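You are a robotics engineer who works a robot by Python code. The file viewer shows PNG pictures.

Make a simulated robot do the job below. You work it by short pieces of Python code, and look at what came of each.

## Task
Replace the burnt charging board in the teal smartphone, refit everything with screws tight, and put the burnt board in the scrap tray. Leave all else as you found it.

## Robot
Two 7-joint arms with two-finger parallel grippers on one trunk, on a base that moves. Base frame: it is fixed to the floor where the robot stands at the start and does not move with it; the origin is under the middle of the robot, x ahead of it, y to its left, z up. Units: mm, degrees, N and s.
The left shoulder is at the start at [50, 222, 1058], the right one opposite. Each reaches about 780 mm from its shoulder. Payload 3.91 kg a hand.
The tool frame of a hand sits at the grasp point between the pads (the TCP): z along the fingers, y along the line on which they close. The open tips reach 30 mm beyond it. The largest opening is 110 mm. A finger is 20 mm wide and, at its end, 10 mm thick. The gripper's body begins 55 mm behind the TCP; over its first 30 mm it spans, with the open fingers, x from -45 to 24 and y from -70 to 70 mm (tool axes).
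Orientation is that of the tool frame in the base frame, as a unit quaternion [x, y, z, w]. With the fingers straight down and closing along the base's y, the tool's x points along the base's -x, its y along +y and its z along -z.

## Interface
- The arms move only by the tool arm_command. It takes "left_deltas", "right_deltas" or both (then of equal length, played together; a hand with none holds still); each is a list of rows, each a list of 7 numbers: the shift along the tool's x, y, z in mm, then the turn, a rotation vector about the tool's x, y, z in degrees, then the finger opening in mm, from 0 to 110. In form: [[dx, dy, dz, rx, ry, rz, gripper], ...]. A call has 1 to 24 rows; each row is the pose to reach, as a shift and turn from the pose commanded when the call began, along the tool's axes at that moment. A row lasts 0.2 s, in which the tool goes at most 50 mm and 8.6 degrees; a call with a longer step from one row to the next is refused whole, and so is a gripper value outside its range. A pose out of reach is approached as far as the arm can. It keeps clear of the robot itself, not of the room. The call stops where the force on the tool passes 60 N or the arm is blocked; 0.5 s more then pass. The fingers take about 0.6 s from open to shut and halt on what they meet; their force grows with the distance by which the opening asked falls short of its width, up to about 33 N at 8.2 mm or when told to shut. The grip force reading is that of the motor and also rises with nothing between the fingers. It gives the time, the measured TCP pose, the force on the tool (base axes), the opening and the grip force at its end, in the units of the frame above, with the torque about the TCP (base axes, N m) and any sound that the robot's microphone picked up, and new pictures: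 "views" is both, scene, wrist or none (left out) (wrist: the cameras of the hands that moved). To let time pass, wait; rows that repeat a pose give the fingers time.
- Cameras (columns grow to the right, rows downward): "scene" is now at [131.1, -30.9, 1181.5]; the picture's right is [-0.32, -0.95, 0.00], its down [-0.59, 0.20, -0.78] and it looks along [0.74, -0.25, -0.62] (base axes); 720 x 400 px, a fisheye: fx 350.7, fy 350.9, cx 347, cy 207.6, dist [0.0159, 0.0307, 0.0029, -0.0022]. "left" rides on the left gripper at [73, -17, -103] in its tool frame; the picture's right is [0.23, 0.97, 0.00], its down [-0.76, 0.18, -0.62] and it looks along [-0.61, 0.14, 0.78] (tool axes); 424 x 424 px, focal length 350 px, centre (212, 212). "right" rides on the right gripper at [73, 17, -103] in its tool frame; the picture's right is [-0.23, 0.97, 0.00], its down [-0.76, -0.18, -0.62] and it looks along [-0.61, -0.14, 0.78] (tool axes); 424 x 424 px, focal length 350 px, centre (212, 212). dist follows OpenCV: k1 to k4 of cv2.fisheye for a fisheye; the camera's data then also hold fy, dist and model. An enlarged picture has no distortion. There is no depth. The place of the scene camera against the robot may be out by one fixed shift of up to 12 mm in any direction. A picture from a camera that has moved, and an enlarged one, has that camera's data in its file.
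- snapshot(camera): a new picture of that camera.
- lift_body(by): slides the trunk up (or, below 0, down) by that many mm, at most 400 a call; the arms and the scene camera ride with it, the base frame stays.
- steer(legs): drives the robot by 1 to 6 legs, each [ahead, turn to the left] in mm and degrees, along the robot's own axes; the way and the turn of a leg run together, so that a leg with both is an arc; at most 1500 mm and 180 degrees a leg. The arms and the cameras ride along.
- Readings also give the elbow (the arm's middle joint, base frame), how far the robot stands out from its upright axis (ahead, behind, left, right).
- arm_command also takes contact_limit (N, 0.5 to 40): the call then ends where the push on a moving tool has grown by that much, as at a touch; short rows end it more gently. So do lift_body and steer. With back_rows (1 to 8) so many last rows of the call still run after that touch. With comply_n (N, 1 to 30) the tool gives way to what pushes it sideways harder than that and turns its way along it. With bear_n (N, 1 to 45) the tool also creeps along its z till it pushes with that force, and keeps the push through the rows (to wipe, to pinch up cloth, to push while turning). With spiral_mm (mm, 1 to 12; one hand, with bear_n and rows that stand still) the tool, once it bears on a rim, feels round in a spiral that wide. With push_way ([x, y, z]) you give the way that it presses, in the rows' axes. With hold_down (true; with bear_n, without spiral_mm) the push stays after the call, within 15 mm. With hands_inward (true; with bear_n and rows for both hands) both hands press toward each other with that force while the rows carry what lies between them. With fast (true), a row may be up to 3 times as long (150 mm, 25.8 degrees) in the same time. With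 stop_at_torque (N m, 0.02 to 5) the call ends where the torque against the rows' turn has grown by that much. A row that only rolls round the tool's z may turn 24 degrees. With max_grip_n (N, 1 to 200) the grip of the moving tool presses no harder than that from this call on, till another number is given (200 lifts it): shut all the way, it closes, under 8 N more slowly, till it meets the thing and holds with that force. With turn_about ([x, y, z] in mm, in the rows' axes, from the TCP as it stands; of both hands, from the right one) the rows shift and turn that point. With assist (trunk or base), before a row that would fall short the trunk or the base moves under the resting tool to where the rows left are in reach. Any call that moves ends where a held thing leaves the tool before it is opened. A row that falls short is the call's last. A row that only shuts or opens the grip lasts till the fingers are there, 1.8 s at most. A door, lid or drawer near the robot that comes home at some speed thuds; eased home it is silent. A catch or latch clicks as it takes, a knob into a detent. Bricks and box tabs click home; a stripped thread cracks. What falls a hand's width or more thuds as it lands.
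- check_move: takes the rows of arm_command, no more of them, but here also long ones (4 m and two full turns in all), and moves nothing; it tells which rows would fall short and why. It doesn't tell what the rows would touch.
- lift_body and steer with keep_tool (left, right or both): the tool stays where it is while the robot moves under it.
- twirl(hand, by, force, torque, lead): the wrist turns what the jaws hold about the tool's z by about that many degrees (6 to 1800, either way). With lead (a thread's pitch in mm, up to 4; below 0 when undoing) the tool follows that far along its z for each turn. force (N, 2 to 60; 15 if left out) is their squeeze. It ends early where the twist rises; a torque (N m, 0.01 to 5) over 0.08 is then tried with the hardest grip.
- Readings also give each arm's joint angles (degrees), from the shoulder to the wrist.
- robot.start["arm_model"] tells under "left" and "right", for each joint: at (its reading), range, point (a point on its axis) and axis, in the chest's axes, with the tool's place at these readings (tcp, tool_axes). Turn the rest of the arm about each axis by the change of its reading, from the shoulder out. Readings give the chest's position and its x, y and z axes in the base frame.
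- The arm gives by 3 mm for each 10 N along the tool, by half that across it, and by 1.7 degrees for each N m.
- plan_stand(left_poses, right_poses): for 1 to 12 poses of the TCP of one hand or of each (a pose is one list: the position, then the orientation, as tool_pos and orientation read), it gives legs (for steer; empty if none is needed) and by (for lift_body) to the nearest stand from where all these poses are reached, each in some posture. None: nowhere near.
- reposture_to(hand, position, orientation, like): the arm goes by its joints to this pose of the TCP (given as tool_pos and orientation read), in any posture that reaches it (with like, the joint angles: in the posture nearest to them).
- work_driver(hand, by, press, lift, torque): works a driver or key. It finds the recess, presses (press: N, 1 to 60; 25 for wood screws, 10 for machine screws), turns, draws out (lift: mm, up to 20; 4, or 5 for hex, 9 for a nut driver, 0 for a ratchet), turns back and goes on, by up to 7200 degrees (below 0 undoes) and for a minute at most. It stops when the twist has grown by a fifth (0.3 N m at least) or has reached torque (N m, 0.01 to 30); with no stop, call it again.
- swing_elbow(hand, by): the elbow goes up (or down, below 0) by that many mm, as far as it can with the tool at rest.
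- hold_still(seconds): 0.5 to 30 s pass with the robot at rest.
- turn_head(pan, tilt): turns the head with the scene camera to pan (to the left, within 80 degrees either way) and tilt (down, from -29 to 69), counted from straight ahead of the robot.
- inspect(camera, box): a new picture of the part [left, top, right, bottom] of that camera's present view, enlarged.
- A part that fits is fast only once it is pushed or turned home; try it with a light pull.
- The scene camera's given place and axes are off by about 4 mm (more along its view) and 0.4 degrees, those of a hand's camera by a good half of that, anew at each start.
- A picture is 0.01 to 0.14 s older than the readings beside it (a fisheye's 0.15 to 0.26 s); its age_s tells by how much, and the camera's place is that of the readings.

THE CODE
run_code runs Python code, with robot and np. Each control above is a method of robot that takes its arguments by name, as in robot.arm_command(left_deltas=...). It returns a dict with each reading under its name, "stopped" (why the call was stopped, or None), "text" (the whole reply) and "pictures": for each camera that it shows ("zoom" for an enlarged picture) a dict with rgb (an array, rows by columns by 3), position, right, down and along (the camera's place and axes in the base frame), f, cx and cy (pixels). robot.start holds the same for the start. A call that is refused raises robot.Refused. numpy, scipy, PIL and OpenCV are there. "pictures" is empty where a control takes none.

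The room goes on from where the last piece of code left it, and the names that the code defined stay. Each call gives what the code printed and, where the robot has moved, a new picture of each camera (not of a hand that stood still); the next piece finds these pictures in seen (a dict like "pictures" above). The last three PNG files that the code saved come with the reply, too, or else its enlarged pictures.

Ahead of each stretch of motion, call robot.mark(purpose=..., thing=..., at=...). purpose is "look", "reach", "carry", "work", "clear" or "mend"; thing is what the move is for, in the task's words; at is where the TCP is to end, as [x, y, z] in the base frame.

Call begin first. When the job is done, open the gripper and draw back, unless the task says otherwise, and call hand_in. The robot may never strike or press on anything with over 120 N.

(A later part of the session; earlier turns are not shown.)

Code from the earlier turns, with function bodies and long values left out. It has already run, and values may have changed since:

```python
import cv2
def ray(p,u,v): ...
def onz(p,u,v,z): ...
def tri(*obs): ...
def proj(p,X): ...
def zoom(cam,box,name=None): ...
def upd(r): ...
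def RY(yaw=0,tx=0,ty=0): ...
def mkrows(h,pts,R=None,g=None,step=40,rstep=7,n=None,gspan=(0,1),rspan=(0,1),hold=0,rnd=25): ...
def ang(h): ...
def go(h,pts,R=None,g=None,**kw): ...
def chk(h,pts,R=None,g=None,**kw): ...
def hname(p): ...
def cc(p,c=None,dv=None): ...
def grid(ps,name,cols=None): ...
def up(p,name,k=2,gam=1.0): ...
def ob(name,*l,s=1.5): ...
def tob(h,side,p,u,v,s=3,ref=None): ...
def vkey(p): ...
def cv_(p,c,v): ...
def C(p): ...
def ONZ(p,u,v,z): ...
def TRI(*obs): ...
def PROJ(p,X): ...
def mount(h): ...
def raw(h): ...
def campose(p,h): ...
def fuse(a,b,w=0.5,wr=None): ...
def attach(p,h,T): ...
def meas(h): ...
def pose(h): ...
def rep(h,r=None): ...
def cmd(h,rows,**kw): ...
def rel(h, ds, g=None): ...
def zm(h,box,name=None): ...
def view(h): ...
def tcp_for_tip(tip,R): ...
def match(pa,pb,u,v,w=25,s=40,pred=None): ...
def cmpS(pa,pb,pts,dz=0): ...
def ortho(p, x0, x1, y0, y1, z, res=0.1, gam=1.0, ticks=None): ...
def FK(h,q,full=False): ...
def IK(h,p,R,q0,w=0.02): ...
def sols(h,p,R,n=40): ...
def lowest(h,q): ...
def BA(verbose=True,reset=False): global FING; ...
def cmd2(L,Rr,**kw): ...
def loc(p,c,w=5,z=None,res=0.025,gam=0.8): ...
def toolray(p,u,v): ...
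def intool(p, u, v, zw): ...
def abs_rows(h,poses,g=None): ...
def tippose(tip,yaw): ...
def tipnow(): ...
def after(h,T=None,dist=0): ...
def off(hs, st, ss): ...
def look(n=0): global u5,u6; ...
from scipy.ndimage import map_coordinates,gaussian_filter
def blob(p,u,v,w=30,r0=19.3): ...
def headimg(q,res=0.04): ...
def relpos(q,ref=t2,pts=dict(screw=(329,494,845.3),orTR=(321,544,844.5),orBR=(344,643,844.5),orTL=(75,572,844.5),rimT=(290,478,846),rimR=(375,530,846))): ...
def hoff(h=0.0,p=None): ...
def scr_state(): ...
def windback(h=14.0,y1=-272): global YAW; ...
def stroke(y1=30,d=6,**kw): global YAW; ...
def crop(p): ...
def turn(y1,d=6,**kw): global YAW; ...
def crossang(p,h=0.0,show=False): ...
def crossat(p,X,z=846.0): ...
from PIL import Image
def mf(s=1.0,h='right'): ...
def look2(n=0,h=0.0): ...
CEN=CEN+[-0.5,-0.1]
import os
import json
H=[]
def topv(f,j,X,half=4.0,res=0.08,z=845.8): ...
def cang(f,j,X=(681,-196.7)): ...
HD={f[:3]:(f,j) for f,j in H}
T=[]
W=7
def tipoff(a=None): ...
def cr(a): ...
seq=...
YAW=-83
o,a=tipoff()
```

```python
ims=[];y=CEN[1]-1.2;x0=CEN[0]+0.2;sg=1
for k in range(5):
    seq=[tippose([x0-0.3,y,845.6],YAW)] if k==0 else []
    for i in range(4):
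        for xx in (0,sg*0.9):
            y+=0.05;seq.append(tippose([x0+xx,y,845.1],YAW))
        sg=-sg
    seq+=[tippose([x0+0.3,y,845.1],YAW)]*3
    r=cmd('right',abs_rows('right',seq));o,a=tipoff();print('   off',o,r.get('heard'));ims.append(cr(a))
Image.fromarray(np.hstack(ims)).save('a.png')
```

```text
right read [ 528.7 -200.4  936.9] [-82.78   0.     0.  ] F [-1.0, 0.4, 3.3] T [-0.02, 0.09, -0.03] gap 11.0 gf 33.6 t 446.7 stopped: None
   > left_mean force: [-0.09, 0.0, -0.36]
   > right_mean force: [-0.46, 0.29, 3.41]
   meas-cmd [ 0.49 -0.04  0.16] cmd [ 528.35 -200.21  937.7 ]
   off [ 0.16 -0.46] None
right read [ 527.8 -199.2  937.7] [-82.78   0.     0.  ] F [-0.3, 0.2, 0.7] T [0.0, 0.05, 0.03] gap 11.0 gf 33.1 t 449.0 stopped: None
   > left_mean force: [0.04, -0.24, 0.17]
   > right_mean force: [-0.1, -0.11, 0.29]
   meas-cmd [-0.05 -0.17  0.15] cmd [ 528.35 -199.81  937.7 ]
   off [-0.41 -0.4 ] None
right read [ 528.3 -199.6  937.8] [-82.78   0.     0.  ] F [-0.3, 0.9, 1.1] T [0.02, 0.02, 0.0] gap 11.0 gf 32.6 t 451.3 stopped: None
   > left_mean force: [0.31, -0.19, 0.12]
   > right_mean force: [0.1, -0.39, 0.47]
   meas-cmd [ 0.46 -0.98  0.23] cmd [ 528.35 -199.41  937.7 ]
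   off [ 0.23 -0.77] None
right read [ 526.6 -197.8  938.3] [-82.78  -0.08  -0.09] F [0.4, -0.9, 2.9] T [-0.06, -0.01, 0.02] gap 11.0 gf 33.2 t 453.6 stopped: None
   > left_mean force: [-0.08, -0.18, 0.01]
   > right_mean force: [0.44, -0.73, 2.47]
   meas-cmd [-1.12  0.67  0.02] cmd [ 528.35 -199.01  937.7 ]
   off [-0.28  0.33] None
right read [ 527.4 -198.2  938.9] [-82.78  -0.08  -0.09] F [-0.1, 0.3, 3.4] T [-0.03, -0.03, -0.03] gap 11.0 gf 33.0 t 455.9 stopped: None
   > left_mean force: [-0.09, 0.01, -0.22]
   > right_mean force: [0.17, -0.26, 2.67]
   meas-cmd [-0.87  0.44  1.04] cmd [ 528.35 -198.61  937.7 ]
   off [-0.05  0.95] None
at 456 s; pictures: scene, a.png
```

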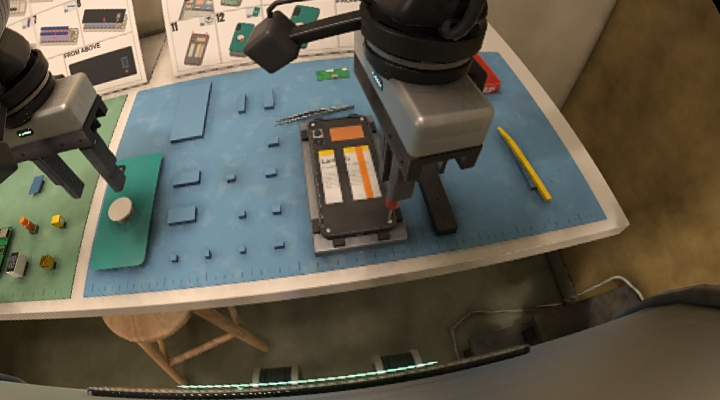

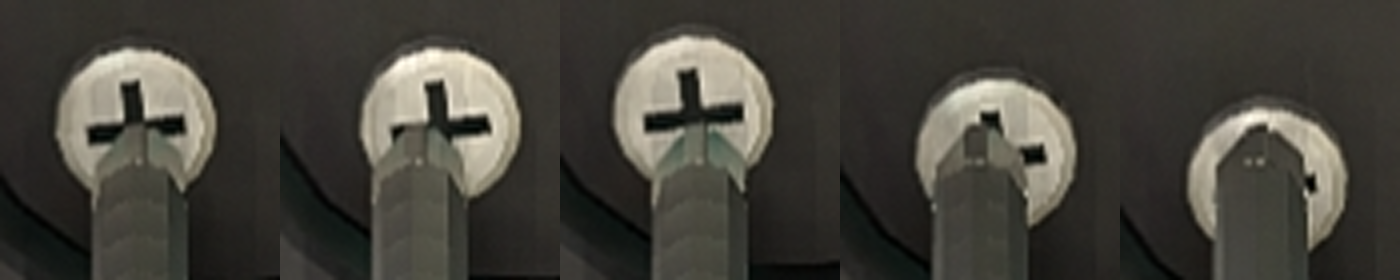

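```python
def at(xy,z,yaw=None,n=3):
    global YAW,CEN
    if yaw is None: yaw=YAW
    m=max(1,int(np.ceil(abs(yaw-YAW)/5)))
    seq=[tippose([*xy,z],y) for y in np.linspace(YAW,yaw,m+1)[1:]];seq+=[seq[-1]]*(n-1)
    r=cmd('right',abs_rows('right',seq));YAW=yaw;CEN=np.array(xy,float);return r
r=at([528.35,-199.6],846.0);o,a=tipoff();print(o);ims=[cr(a)]
if np.hypot(*o)>0.4:
    r=at(CEN-o*0.8,846.0);o,a=tipoff();print(o);ims.append(cr(a))
for z in (841,836):
    r=at(CEN+[-0.1,-0.5],z,n=4);o,a=tipoff();print(o);ims.append(cr(a))
Image.fromarray(np.hstack(ims)).save('a.png')
```

```text
right read [ 527.7 -196.8  937.9] [-82.78   0.     0.  ] F [0.3, -0.6, 0.1] T [0.01, 0.0, -0.05] gap 11.0 gf 33.0 t 456.6 stopped: None
   > left_mean force: [-0.21, 0.06, 0.02]
   > right_mean force: [-0.04, -0.63, 0.48]
   meas-cmd [ 0.23  1.24 -0.41] cmd [ 528.19 -198.31  938.6 ]
[0.01 1.97]
right read [ 527.8 -199.3  937.8] [-82.78   0.     0.  ] F [0.0, 0.6, 0.7] T [0.02, -0.02, 0.0] gap 11.0 gf 32.7 t 457.3 stopped: None
   > left_mean force: [0.42, -0.4, 0.33]
   > right_mean force: [0.32, 0.11, 0.24]
   meas-cmd [-0.35  0.7  -0.94] cmd [ 528.18 -199.88  938.6 ]
[-0.39  0.19]
right read [ 527.7 -199.1  937.5] [-82.78  -0.08  -0.09] F [-0.7, -0.8, 11.8] T [-0.1, 0.08, 0.01] gap 11.0 gf 33.3 t 458.2 stopped: None
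   > left_mean force: [-0.15, 0.2, 0.23]
   > right_mean force: [-0.84, -0.87, 12.27]
   meas-cmd [-0.31  1.4   3.77] cmd [ 528.08 -200.38  933.6 ]
[-0.4   0.14]
right read [ 527.5 -199.3  937.4] [-82.94   0.02  -0.32] F [-1.2, -0.3, 25.5] T [-0.13, 0.14, 0.05] gap 11.0 gf 33.3 t 459.1 stopped: None
   > left_mean force: [-0.14, 0.0, -0.1]
   > right_mean force: [-1.23, -1.25, 25.01]
   meas-cmd [-0.12  1.57  8.98] cmd [ 527.98 -200.88  928.6 ]
[-0.3   0.18]
at 459 s; pictures: scene, a.png
```

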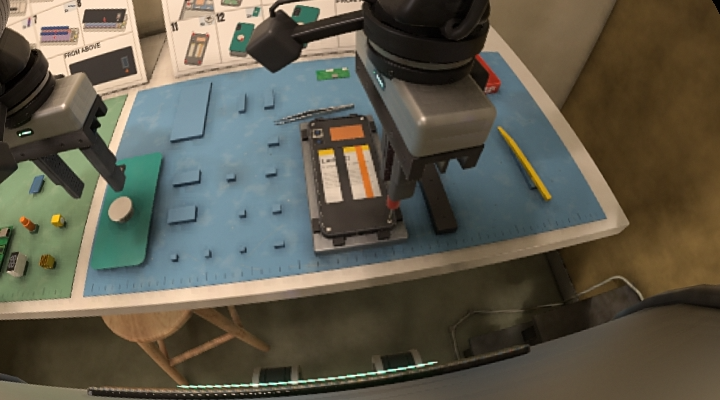

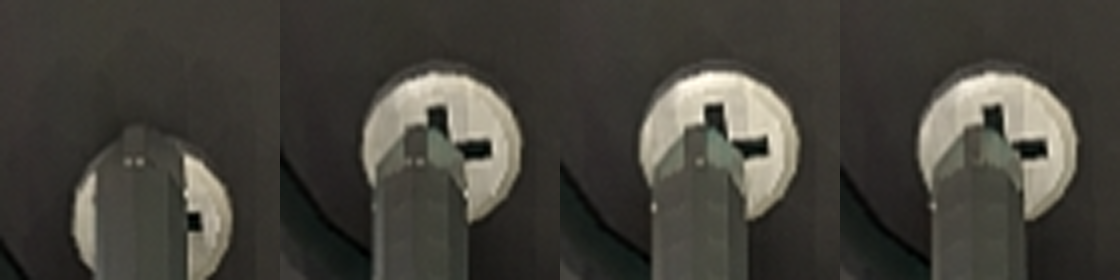

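```python
ims=[];CEN=CEN+[0,-0.3]
for y in (-75,-63,-78,-93,-110,-128):
    r=at(CEN,836,y,n=1);o,a=tipoff();print('   off',o,r.get('heard'));ims.append(cr(a))
Image.fromarray(np.hstack(ims)).save('a.png')
```

```text
right read [ 527.9 -199.6  937.4] [-75.62   0.18  -0.14] F [-0.8, -0.8, 24.7] T [0.01, 0.16, -0.07] gap 11.0 gf 33.3 t 459.8 stopped: None
   meas-cmd [-0.35  1.9   9.08] cmd [ 527.8  -201.22  928.6 ]
   off [-0.1   0.19] None
right read [ 528.4 -200.5  937.6] [-63.18   0.47   0.11] F [-1.9, 1.9, 21.8] T [0.14, 0.16, -0.06] gap 11.0 gf 32.7 t 460.8 stopped: None
   meas-cmd [0.92 0.49 9.06] cmd [ 527.55 -201.32  928.6 ]
   off [0.12 0.18] None
right read [ 528.5 -200.2  937.6] [-77.91   0.09  -0.07] F [-1.1, 0.5, 22.9] T [0.01, 0.01, 0.03] gap 11.0 gf 32.7 t 461.9 stopped: None
   meas-cmd [0.18 0.49 9.06] cmd [ 527.87 -201.2   928.6 ]
   off [ 0.61 -0.18] None
right read [ 528.8 -200.   937.6] [-92.76   0.08  -0.24] F [-0.4, 0.1, 24.5] T [-0.07, 0.06, 0.13] gap 11.0 gf 33.0 t 462.8 stopped: None
   meas-cmd [0.52 1.   8.88] cmd [ 528.21 -201.18  928.6 ]
   off [ 0.78 -0.12] None
right read [ 529.  -199.   937.7] [-110.04    0.08   -0.51] F [-0.6, -1.5, 21.4] T [-0.11, -0.04, 0.08] gap 11.0 gf 32.9 t 464.2 stopped: None
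   meas-cmd [0.84 1.93 9.22] cmd [ 528.58 -201.25  928.6 ]
   off [0.99 0.03] None
right read [ 527.7 -199.9  938.1] [-127.54    0.25   -0.51] F [-0.5, -0.5, 21.7] T [-0.01, 0.05, 0.07] gap 11.0 gf 32.6 t 465.4 stopped: None
   meas-cmd [-0.63  1.38  8.77] cmd [ 528.94 -201.45  928.6 ]
   off [ 1.08 -0.16] None
at 465 s; pictures: scene, right, a.png
```

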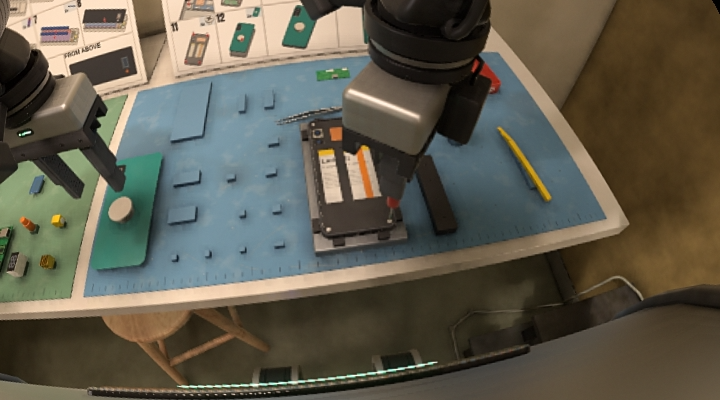

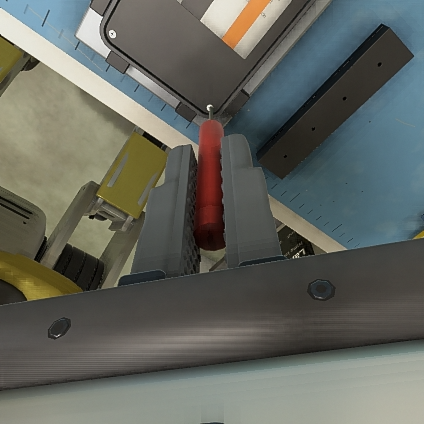

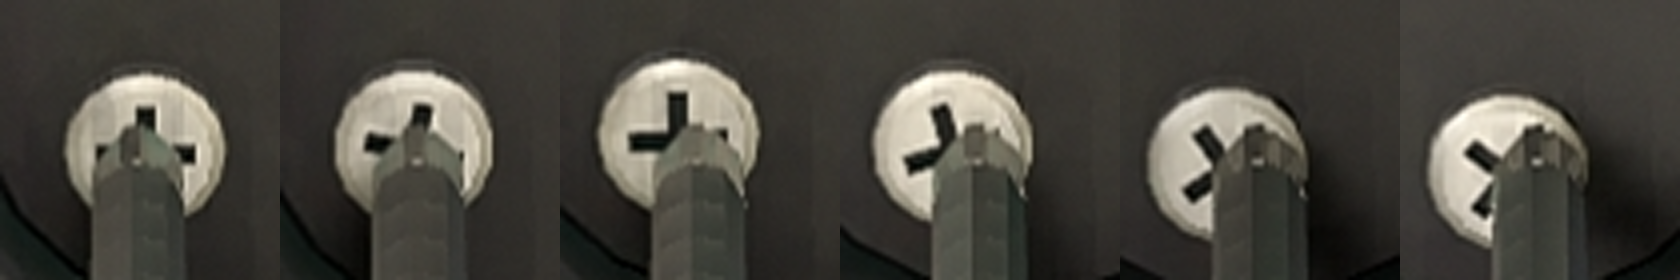

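```python
r=cmd('right',abs_rows('right',[tippose([CEN[0],CEN[1]+dy,z],YAW) for dy,z in ((0.5,841),(1,846),(1,851),(1,856),(1,857),(1,857))]))
def cnow(X,n=3):
    out=[]
    for i in range(n):
        a=zm('right',[178,62,248,132]);f=sorted([f for f in os.listdir('pics') if f.endswith('_zoom.png')],key=lambda f:int(f.split('_')[0]))[-1]
        out.append(cang(f,json.load(open('pics/'+f[:-4]+'.json')),X)[0])
    return np.round(out,2),a
c,a=cnow((528.4,-199.5));print(c);up(a,'a',2)
```

```text
right read [ 528.4 -199.2  949.9] [-128.2    -0.2     0.16] F [0.0, 0.4, -0.4] T [-0.02, 0.0, -0.01] gap 10.9 gf 33.0 t 466.7 stopped: None
   meas-cmd [-0.38  0.41  0.04] est [ 528.85 -200.35  949.61] [-128.03   -0.06    0.04]
[1.24 1.25 1.25]
at 467 s; pictures: scene, right, a.png
```

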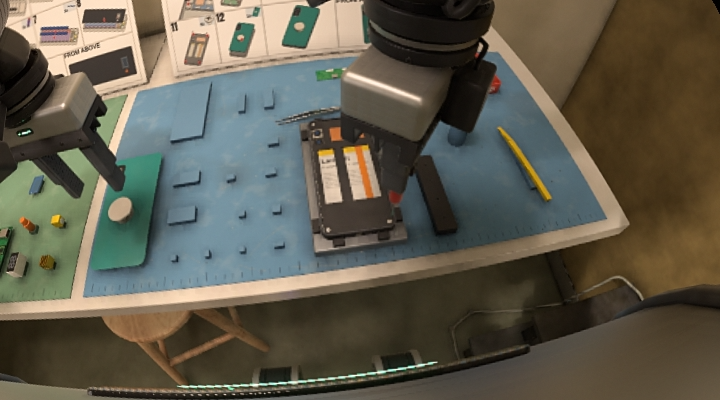

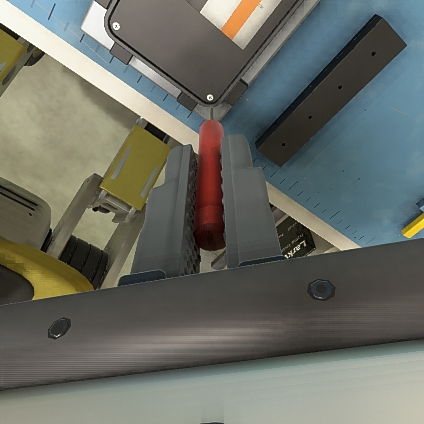

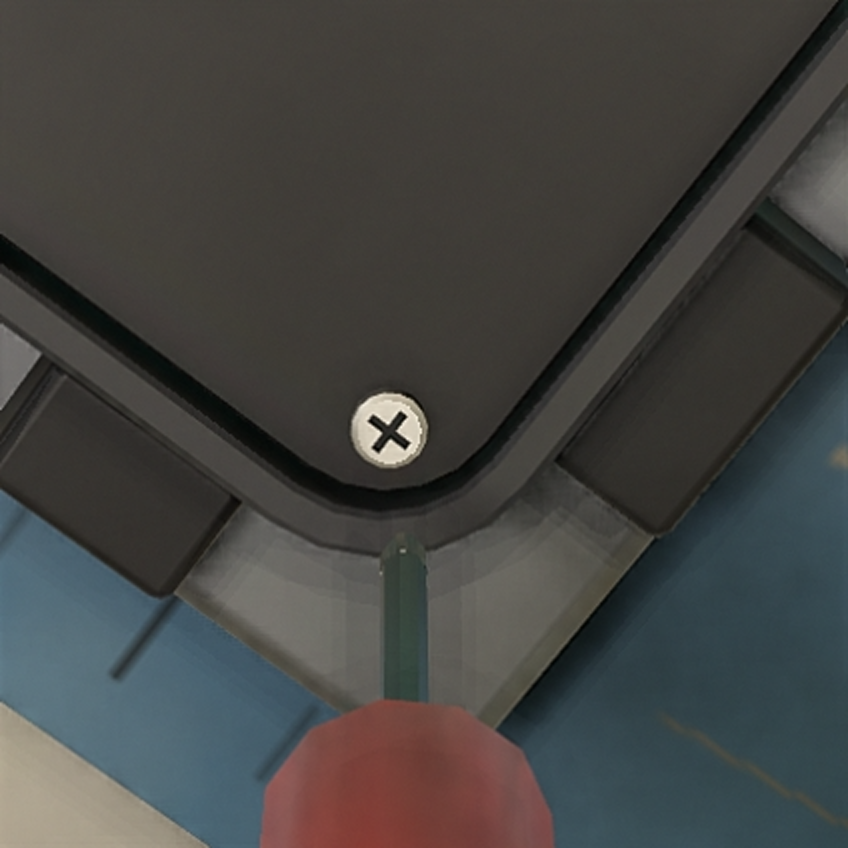

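```python
a=zm('scene',[30,120,135,210],'a')
b=view('left');up(b,'b',2)
c=zm('right',[150,110,280,240]);up(c,'c',2)
```

```text
at 467 s; pictures: a.png, b.png, c.png
```

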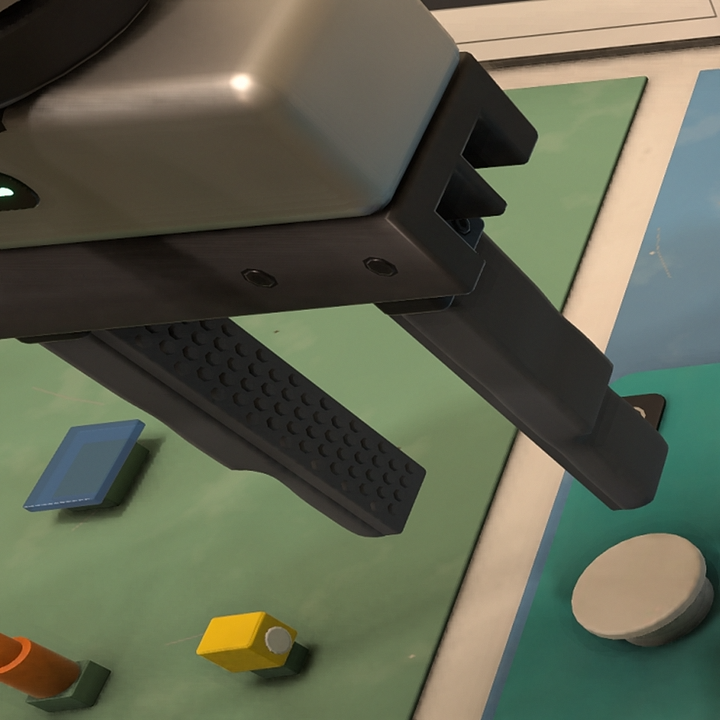

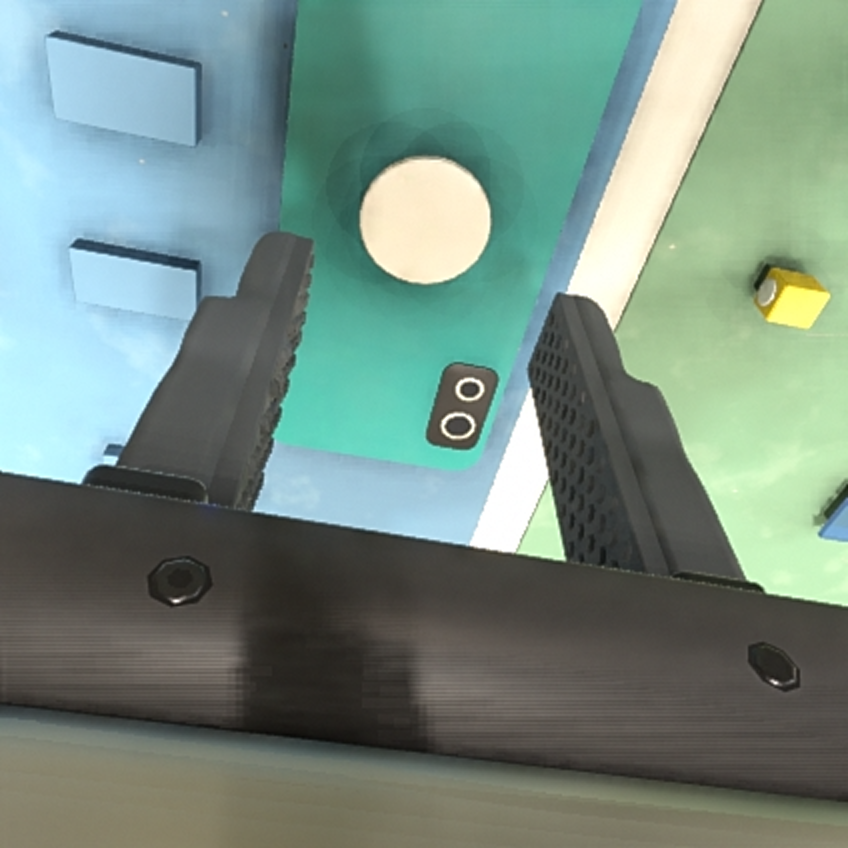

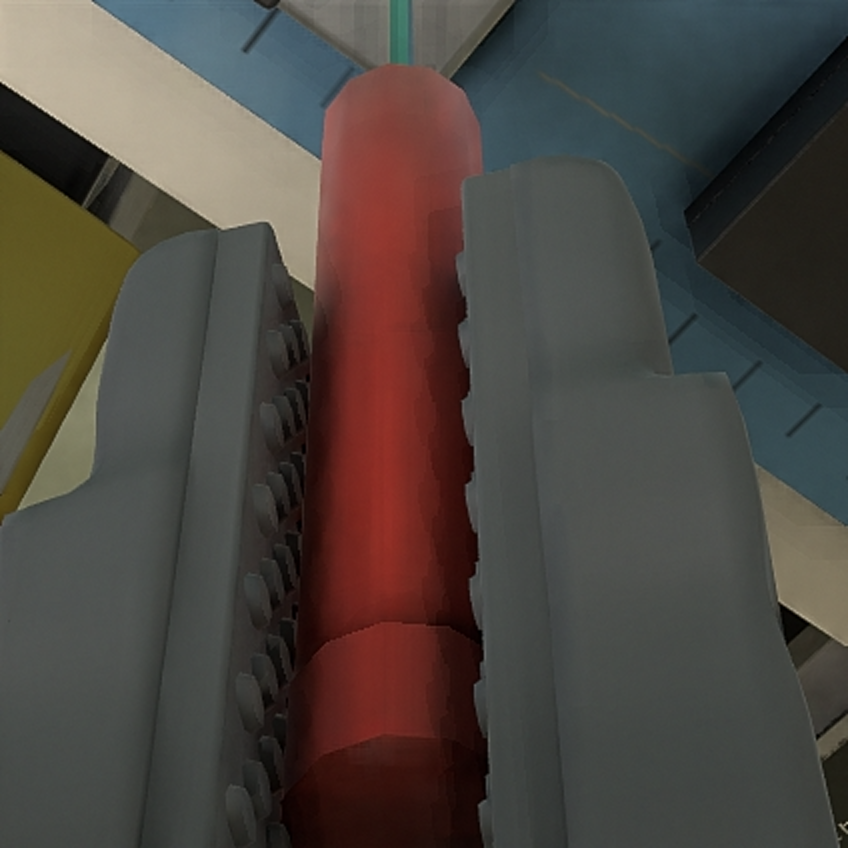

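```python
robot.mark(purpose='mend',thing='screwdriver',at=[528.8,-200,903])
t=tipnow();print(t)
CEN=t[:2]+[-0.3,0.3]
r=cmd('right',abs_rows('right',[tippose([*CEN,z],YAW) for z in (852,848,847,847,847)]));o,a=tipoff();print(o);ims=[cr(a)]
r=at(CEN-o*0.9,846.2);o,a=tipoff();print(o);ims.append(cr(a))
Image.fromarray(np.hstack(ims)).save('a.png')
```

```text
[ 527.98 -201.47  857.01]
right read [ 529.4 -199.3  939.4] [-128.05   -0.2     0.16] F [0.2, -0.3, -0.5] T [0.0, -0.01, 0.05] gap 10.9 gf 33.2 t 467.8 stopped: None
   > left_mean force: [0.06, 0.07, -0.07]
   > right_mean force: [0.3, -0.1, -0.47]
   meas-cmd [ 0.66 -0.14 -0.75] cmd [ 528.48 -200.15  939.6 ]
[-0.53 -0.91]
right read [ 528.1 -200.   938. ] [-128.05   -0.15    0.05] F [0.5, -0.3, 0.2] T [-0.02, -0.04, 0.01] gap 10.9 gf 32.9 t 468.5 stopped: None
   > left_mean force: [0.19, -0.08, -0.04]
   > right_mean force: [-0.06, 0.18, 0.45]
   meas-cmd [-0.95 -1.08 -0.7 ] cmd [ 528.95 -199.33  938.8 ]
[-0.17 -0.69]
at 469 s; pictures: scene, right, a.png
```

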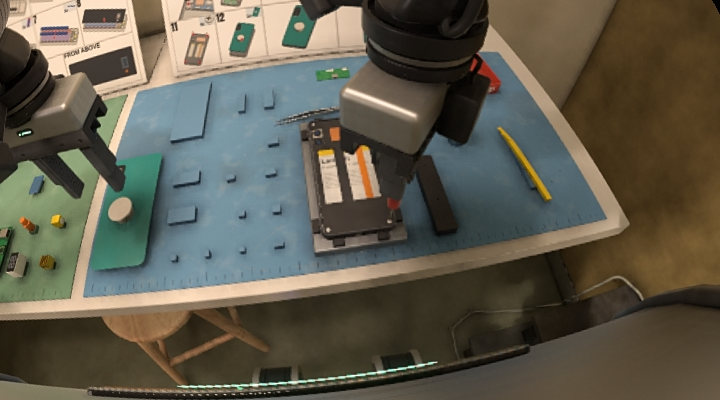

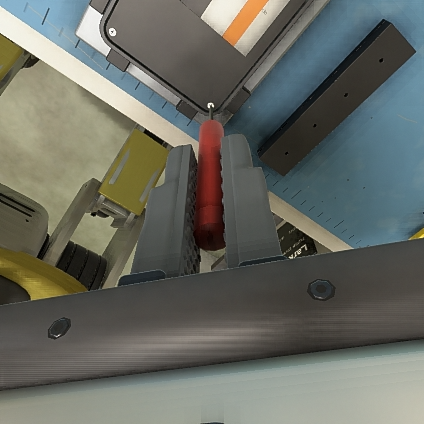

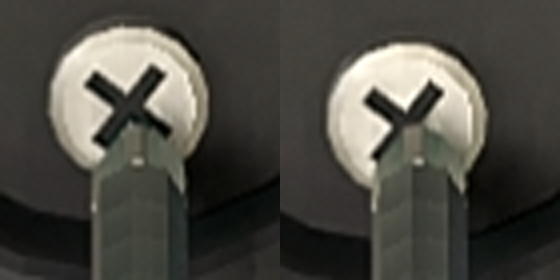

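```python
r=at(CEN+[0,0.3],844.8,n=2)
r=cmd('right',rel('right',[[0,0,0]]*4+[[0,0,-d] for d in (2,5,8,11,14,17,17)]),max_grip_n=7)
a=zm('right',[170,70,260,160]);b=zm('scene',[365,170,425,240])
grid([cv2.resize(a['rgb'],(720,720),interpolation=cv2.INTER_CUBIC),cv2.resize(b['rgb'],(720,720))],'a')
```

```text
right read [ 528.3 -198.7  938.1] [-128.2    -0.31    0.11] F [0.2, -0.2, 3.0] T [-0.05, 0.02, 0.01] gap 10.9 gf 33.0 t 469.0 stopped: None
   meas-cmd [-0.27  0.07  0.93] cmd [ 528.95 -199.03  937.4 ]
right read [ 528.3 -198.2  923.8] [-128.15   -0.05   -0.15] F [-0.3, 1.1, 10.1] T [0.01, 0.0, 0.01] gap 11.7 gf 8.2 t 471.3 stopped: None
   meas-cmd [-0.18  0.65  3.4 ] est [ 528.95 -199.03  920.4 ] [-128.    0.    0.]
at 471 s; pictures: scene, right, a.png
```

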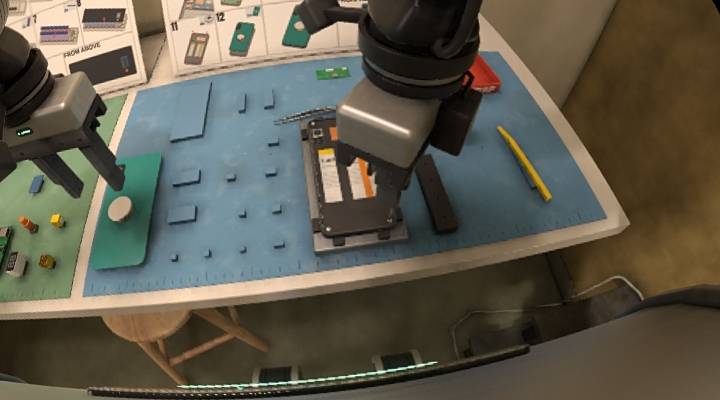

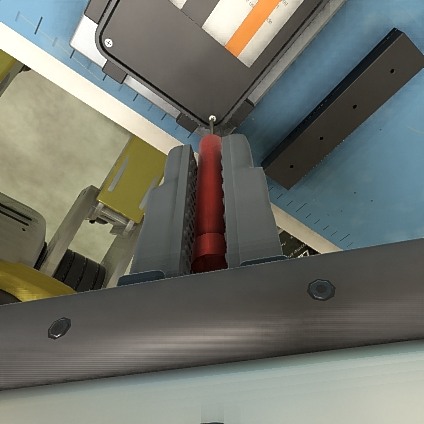

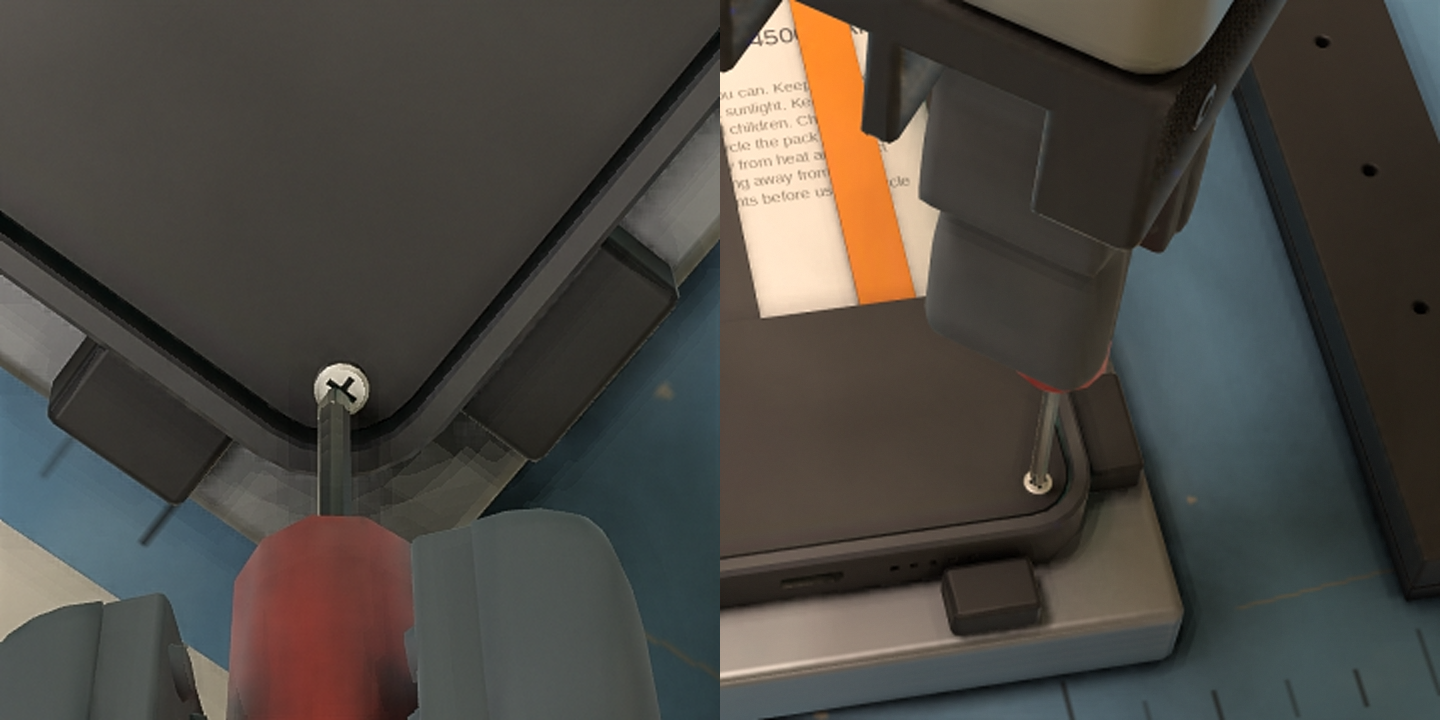

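```python
r=cmd('right',rel('right',[[0,0,-d] for d in np.arange(2,31,2)]),contact_limit=7)
a=zm('right',[170,90,260,180]);b=zm('scene',[365,170,425,240])
grid([cv2.resize(a['rgb'],(720,720),interpolation=cv2.INTER_CUBIC),cv2.resize(b['rgb'],(720,720))],'a')
```

```text
right read [ 528.3 -197.9  907.2] [-128.15   -0.26   -0.25] F [0.3, -0.4, -0.8] T [-0.01, -0.03, -0.01] gap 11.6 gf 8.2 t 474.0 stopped: stopped in row 11 (right hand): the force on the tool changed by as much as was asked; the commanded pose now lies on the row's line, as far along as the tool got
   > stopped in row 11 (right hand): the force on the tool changed by as much as was asked; the commanded pose now lies on the row's line, as far along as the tool got
   est [ 528.28 -198.64  906.72]
at 474 s; pictures: scene, right, a.png
```

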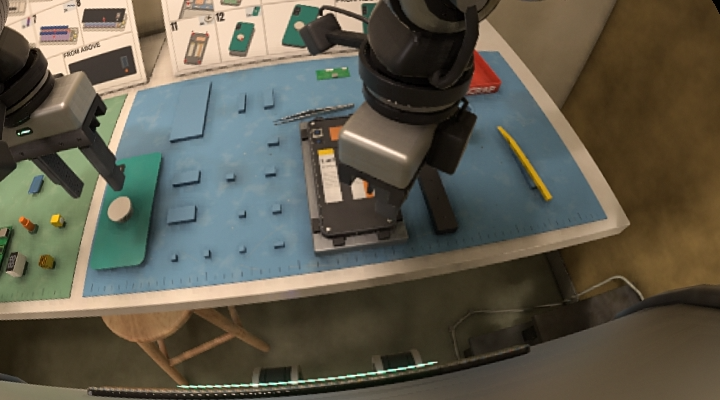

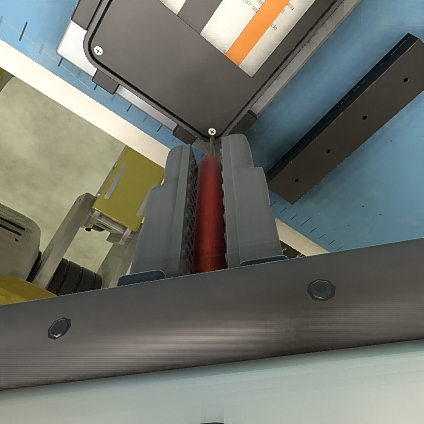

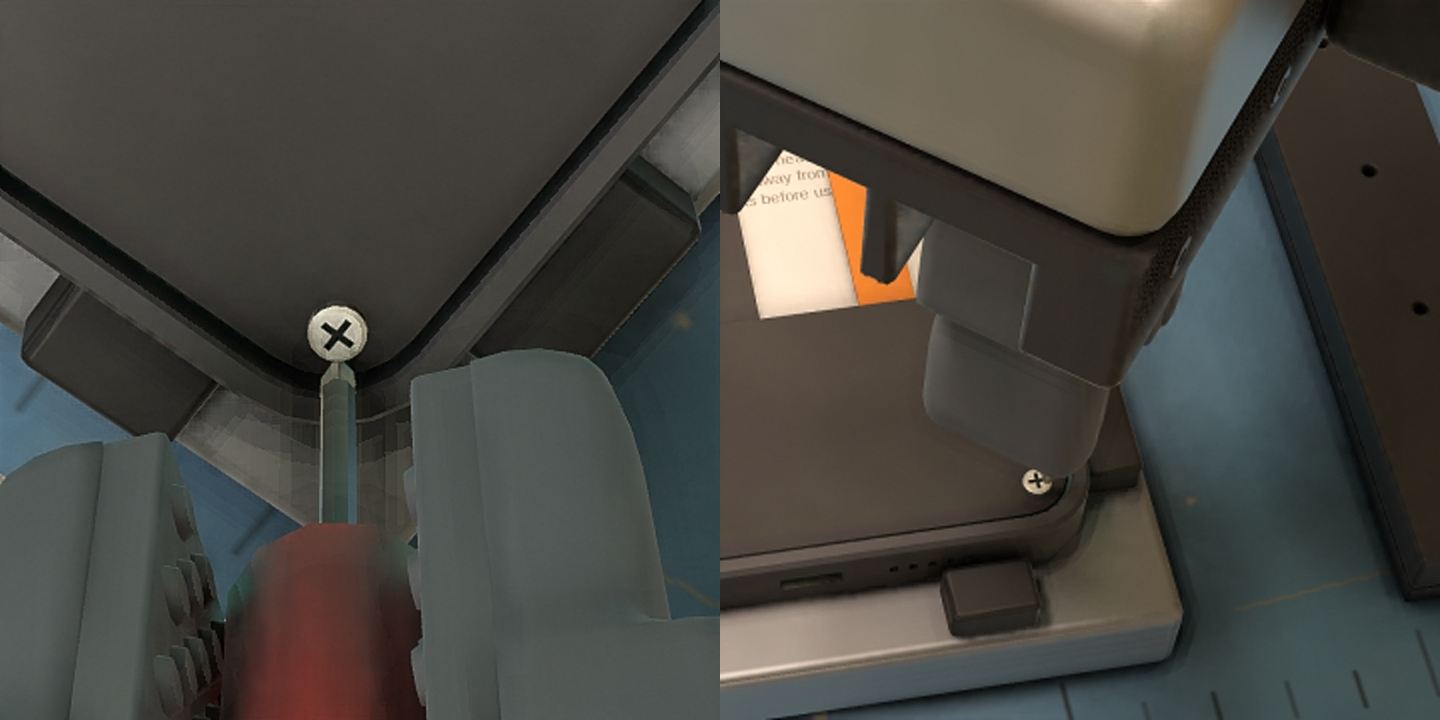

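```python
r=cmd('right',rel('right',[[0,0,0]]*4),max_grip_n=200)
BOX=[178,100,248,170]
a=zm('right',BOX);up(a,'a',2)
print(pose('right')[0],ang('right'),meas('right')[0])
```

```text
right read [ 528.4 -197.9  907.3] [-128.15   -0.26   -0.25] F [0.2, 0.2, -0.3] T [0.02, 0.01, -0.02] gap 11.1 gf 33.0 t 474.9 stopped: None
   > left_mean force: [-0.09, -0.1, 0.38]
   > right_mean force: [0.33, 0.15, -0.38]
   meas-cmd [0.05 0.   0.1 ] cmd [ 528.28 -198.64  906.72]
[ 528.28 -198.64  906.72] [-128.11   -0.21   -0.22] [ 528.32 -198.64  906.82]
at 475 s; pictures: scene, a.png
```

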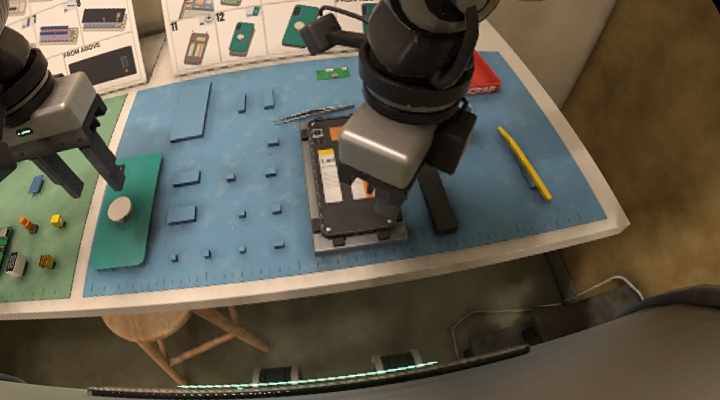

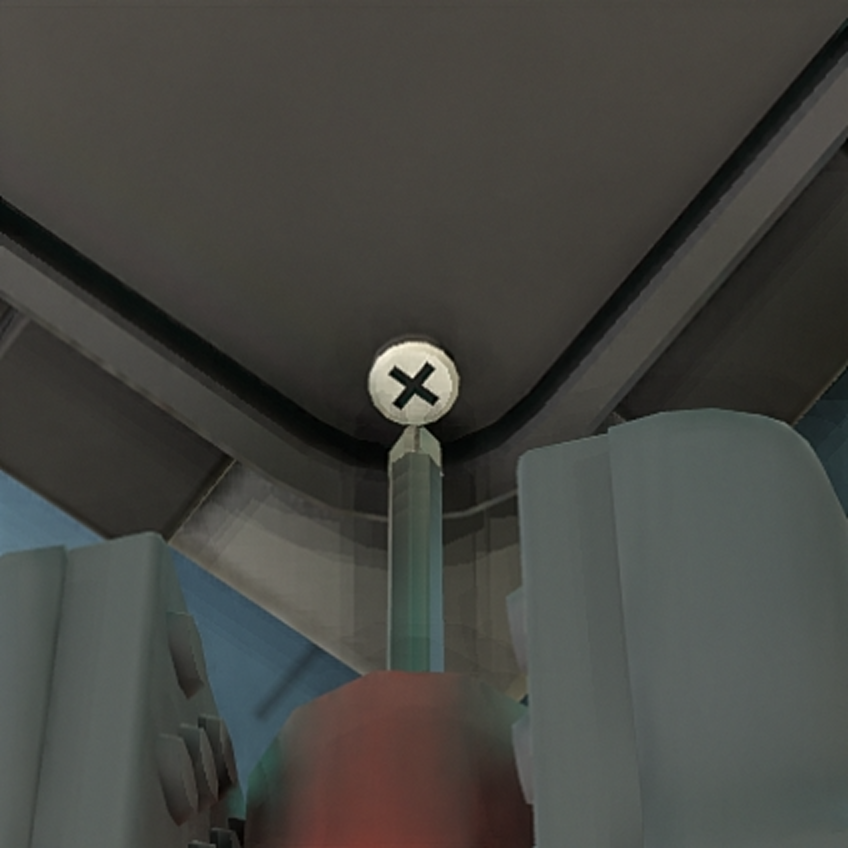

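```python
TIP=np.array([-2.6,0,58.0]);TPX=(207.5,217.0)
def blob2(p,u,v,w=30,r0=22.3):
    g=gaussian_filter(np.minimum(cv2.cvtColor(p['rgb'],cv2.COLOR_RGB2GRAY),170).astype(float),0.7)
    th=np.linspace(0,2*np.pi,60,endpoint=False)
    for step,W in((1.5,w),(0.25,2)):
        U,V=np.meshgrid(u+np.arange(-W,W+.01,step),v+np.arange(-W,W+.01,step));U=U.ravel()[:,None];V=V.ravel()[:,None]
        xi=U+(r0-2)*np.cos(th);yi=V+(r0-2)*.93*np.sin(th);xo=U+(r0+2)*np.cos(th);yo=V+(r0+2)*.93*np.sin(th)
        m=~(((abs(xi-TPX[0])<16)&(yi>TPX[1]-6))|((abs(xo-TPX[0])<16)&(yo>TPX[1]-6)))
        d=np.clip(map_coordinates(g,[yi,xi],order=1)-map_coordinates(g,[yo,xo],order=1),-50,90)
        s=(d*m).sum(1)/np.maximum(m.sum(1),30);i=s.argmax();u,v=U[i,0],V[i,0]
    return u,v,s[i]
def tipoff(h=0.0,a=None):
    a=zm('right',BOX) if a is None else a
    u,v,rr=blob2(a,TPX[0],TPX[1]-5*h,32);z=a['tcp'][2]-TIP[2]
    return (onz(cc(a),*TPX,z)-onz(cc(a),u,v,z-h))[:2],a
def cr(a): return cv2.resize(a['rgb'][177:257,167:247],None,fx=3.5,fy=3.5,interpolation=cv2.INTER_CUBIC)
YAW=-128;t=tipnow();print(t)
o,a=tipoff(2.5);print(o);ims=[cr(a)]
r=at(t[:2]-o,846.6);o,a=tipoff();print(o);ims.append(cr(a))
Image.fromarray(np.hstack(ims)).save('a.png')
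```

```text
[ 526.9  -200.9   848.72]
[-0.87 -0.83]
right read [ 528.7 -198.5  904.7] [-127.64    0.51    0.25] F [-0.5, -0.9, 0.3] T [0.02, 0.04, -0.03] gap 11.1 gf 32.7 t 475.6 stopped: None
   > left_mean force: [0.01, 0.13, -0.27]
   > right_mean force: [-0.19, -0.1, 0.62]
   meas-cmd [ 0.32 -0.91  0.2 ] cmd [ 529.36 -198.02  904.6 ]
[-0.55 -0.9 ]
at 476 s; pictures: scene, a.png
```

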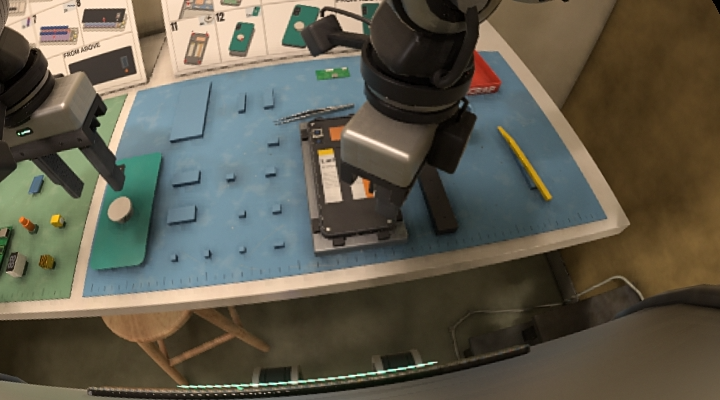

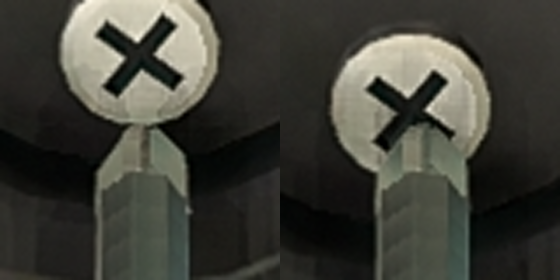

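```python
robot.mark(purpose='work',thing='screw',at=[529,-199,886])
r=at(CEN-o*0.9,846.6);o,a=tipoff();print(o);ims=[cr(a)]
if np.hypot(*o)>0.45:
    r=at(CEN-o*0.8,846.6);o,a=tipoff();print(o);ims.append(cr(a))
for z in (840,834,828.5):
    F=np.array(r.get('right_mean force',r['right_ft_force']))
    r=at(CEN+[-0.3,-0.7]+F[:2]/8,z,n=4);o,a=tipoff();print(o,r.get('heard'));ims.append(cr(a))
Image.fromarray(np.hstack(ims)).save('a.png')
```

```text
right read [ 530.1 -197.9  904.9] [-127.64    0.16    0.2 ] F [1.5, 0.2, 2.9] T [-0.05, 0.01, -0.04] gap 11.1 gf 32.5 t 476.3 stopped: None
   > left_mean force: [0.14, -0.37, 0.11]
   > right_mean force: [0.01, -1.06, 3.06]
   meas-cmd [ 0.38 -0.87 -0.17] cmd [ 529.86 -197.21  904.6 ]
[-0.36 -0.27]
right read [ 530.9 -198.5  905.3] [-127.69    0.31    0.15] F [0.2, 0.0, 0.6] T [0.02, 0.05, 0.01] gap 11.1 gf 32.9 t 477.0 stopped: None
   > left_mean force: [-0.16, 0.28, -0.06]
   > right_mean force: [-0.18, -0.5, 0.55]
   meas-cmd [ 0.95 -1.89  0.68] cmd [ 530.15 -197.    904.6 ]
[ 0.57 -0.21]
right read [ 530.8 -198.2  904.9] [-127.69    0.26   -0.  ] F [-0.8, -2.2, 19.0] T [-0.17, 0.09, 0.0] gap 11.1 gf 32.8 t 477.9 stopped: None
   > left_mean force: [0.05, 0.09, -0.12]
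   > right_mean force: [-1.0, -1.79, 18.16]
   meas-cmd [ 0.71 -0.75  6.59] cmd [ 529.83 -197.76  898.  ]
[ 0.66 -0.16] None
right read [ 530.4 -198.5  904.8] [-127.79    0.71   -0.42] F [1.1, -0.1, 30.8] T [-0.05, 0.05, 0.01] gap 11.1 gf 33.2 t 478.8 stopped: None
   > left_mean force: [0.2, -0.23, 0.39]
   > right_mean force: [-0.02, -0.99, 31.01]
   meas-cmd [ 1.27  0.49 12.9 ] cmd [ 529.4  -198.68  892.  ]
[ 0.68 -0.12] None
right read [ 529.9 -197.8  903.4] [-127.69    0.76   -0.52] F [-0.9, -0.1, 43.4] T [-0.06, 0.12, -0.02] gap 11.1 gf 32.7 t 479.7 stopped: None
   > left_mean force: [-0.06, 0.19, -0.01]
   > right_mean force: [-0.73, -0.08, 43.61]
   meas-cmd [ 1.39  1.07 16.68] cmd [ 529.1  -199.51  886.5 ]
[1.62 0.65] None
at 480 s; pictures: scene, a.png
```

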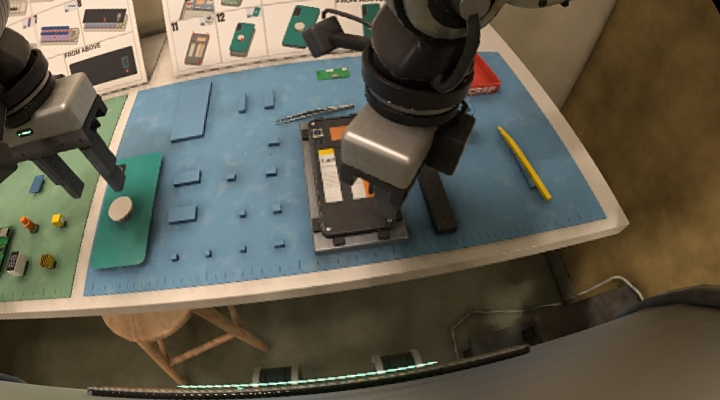

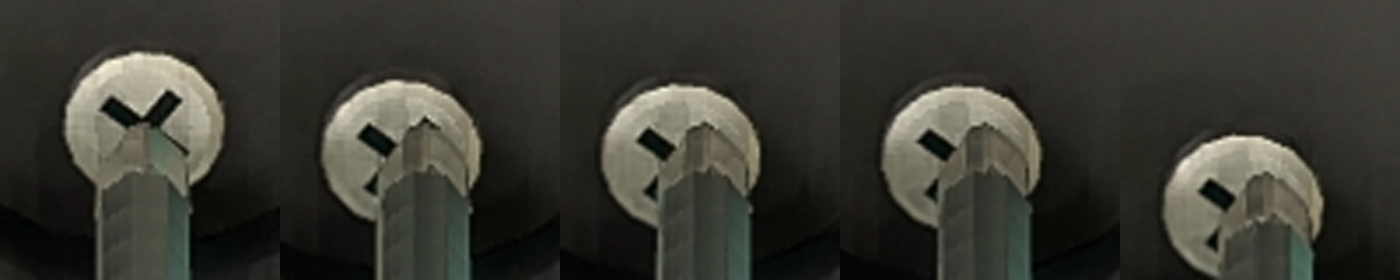

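```python
ims=[]
def cr(a): return cv2.resize(a['rgb'][190:280,162:252],None,fx=3,fy=3,interpolation=cv2.INTER_CUBIC)
r=at(CEN+[-0.6,-0.4],824.5,n=3);a=zm('right',BOX);ims.append(cr(a));print(r.get('heard'))
if r['right_ft_force'][2]<57 and not r['stopped']:
  for y in (-120,-105):
    r=at(CEN,824.5,y,n=1);a=zm('right',BOX);ims.append(cr(a));print(r.get('heard'))
    if r['stopped']: break
Image.fromarray(np.hstack(ims)).save('a.png')
```

```text
right read [ 529.5 -197.6  903.3] [-127.64    0.76   -0.77] F [0.7, -0.9, 52.8] T [-0.17, 0.01, -0.03] gap 11.1 gf 33.1 t 480.4 stopped: None
   > left_mean force: [0.16, 0.14, -0.03]
   > right_mean force: [1.07, -1.39, 53.1]
   meas-cmd [ 1.26  1.83 20.31] cmd [ 528.5  -199.91  882.5 ]
None
right read [ 531.1 -196.5  903.8] [-120.26    0.2    -0.81] F [0.5, -1.6, 49.4] T [-0.22, 0.04, -0.13] gap 11.1 gf 33.1 t 481.2 stopped: None
   meas-cmd [ 2.19  2.08 20.98] cmd [ 528.2  -199.71  882.5 ]
None
right read [ 529.6 -195.5  902.3] [-105.69    0.25   -0.53] F [-1.0, -2.3, 49.9] T [-0.26, 0.06, -0.21] gap 11.1 gf 32.5 t 482.1 stopped: None
   meas-cmd [ 2.11  3.2  19.92] cmd [ 527.57 -199.45  882.5 ]
None
at 482 s; pictures: scene, right, a.png
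```

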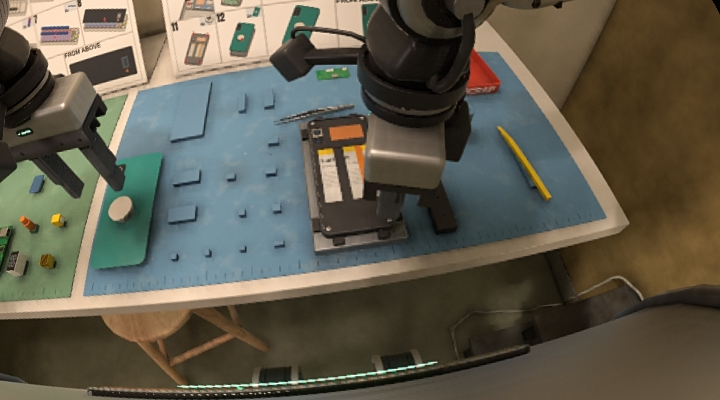

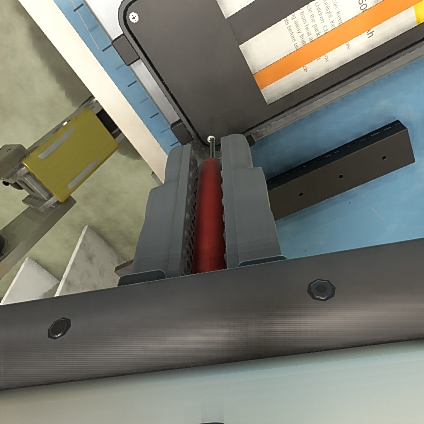

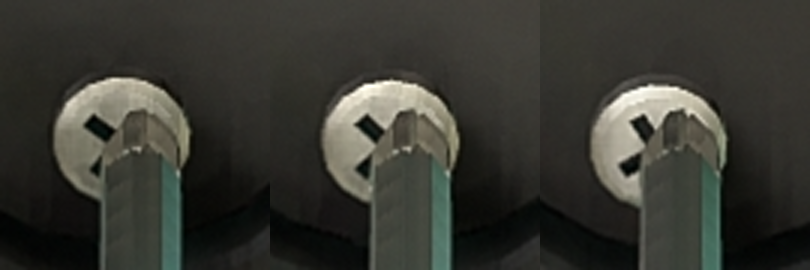

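```python
ims=[]
for y,d in ((-90,[-0.5,-0.8]),(-70,[0,0]),(-45,[0,0])):
    r=at(CEN+d,822.5,y,n=1);a=zm('right',BOX);ims.append(cr(a));print(r.get('heard'))
    if r['stopped']: break
Image.fromarray(np.hstack(ims)).save('a.png')
```

```text
right read [ 527.8 -197.6  903. ] [-90.33   0.73  -1.22] F [-0.3, 0.3, 54.1] T [-0.09, -0.04, -0.17] gap 11.1 gf 33.0 t 483.1 stopped: None
   meas-cmd [ 1.71  2.8  22.83] cmd [ 526.4  -200.16  880.5 ]
None
right read [ 526.9 -197.   903. ] [-70.47   0.83  -1.01] F [-0.1, 0.4, 54.0] T [-0.1, -0.14, -0.15] gap 11.1 gf 33.2 t 484.2 stopped: None
   meas-cmd [ 2.04  2.67 22.32] cmd [ 525.51 -200.31  880.5 ]
None
right read [ 525.5 -198.2  902.2] [-45.55   0.73  -0.93] F [-1.8, 1.4, 54.3] T [0.03, -0.06, -0.15] gap 11.1 gf 33.1 t 485.7 stopped: None
   meas-cmd [ 1.59  2.53 22.24] cmd [ 524.56 -200.92  880.5 ]
None
at 486 s; pictures: scene, right, a.png
```

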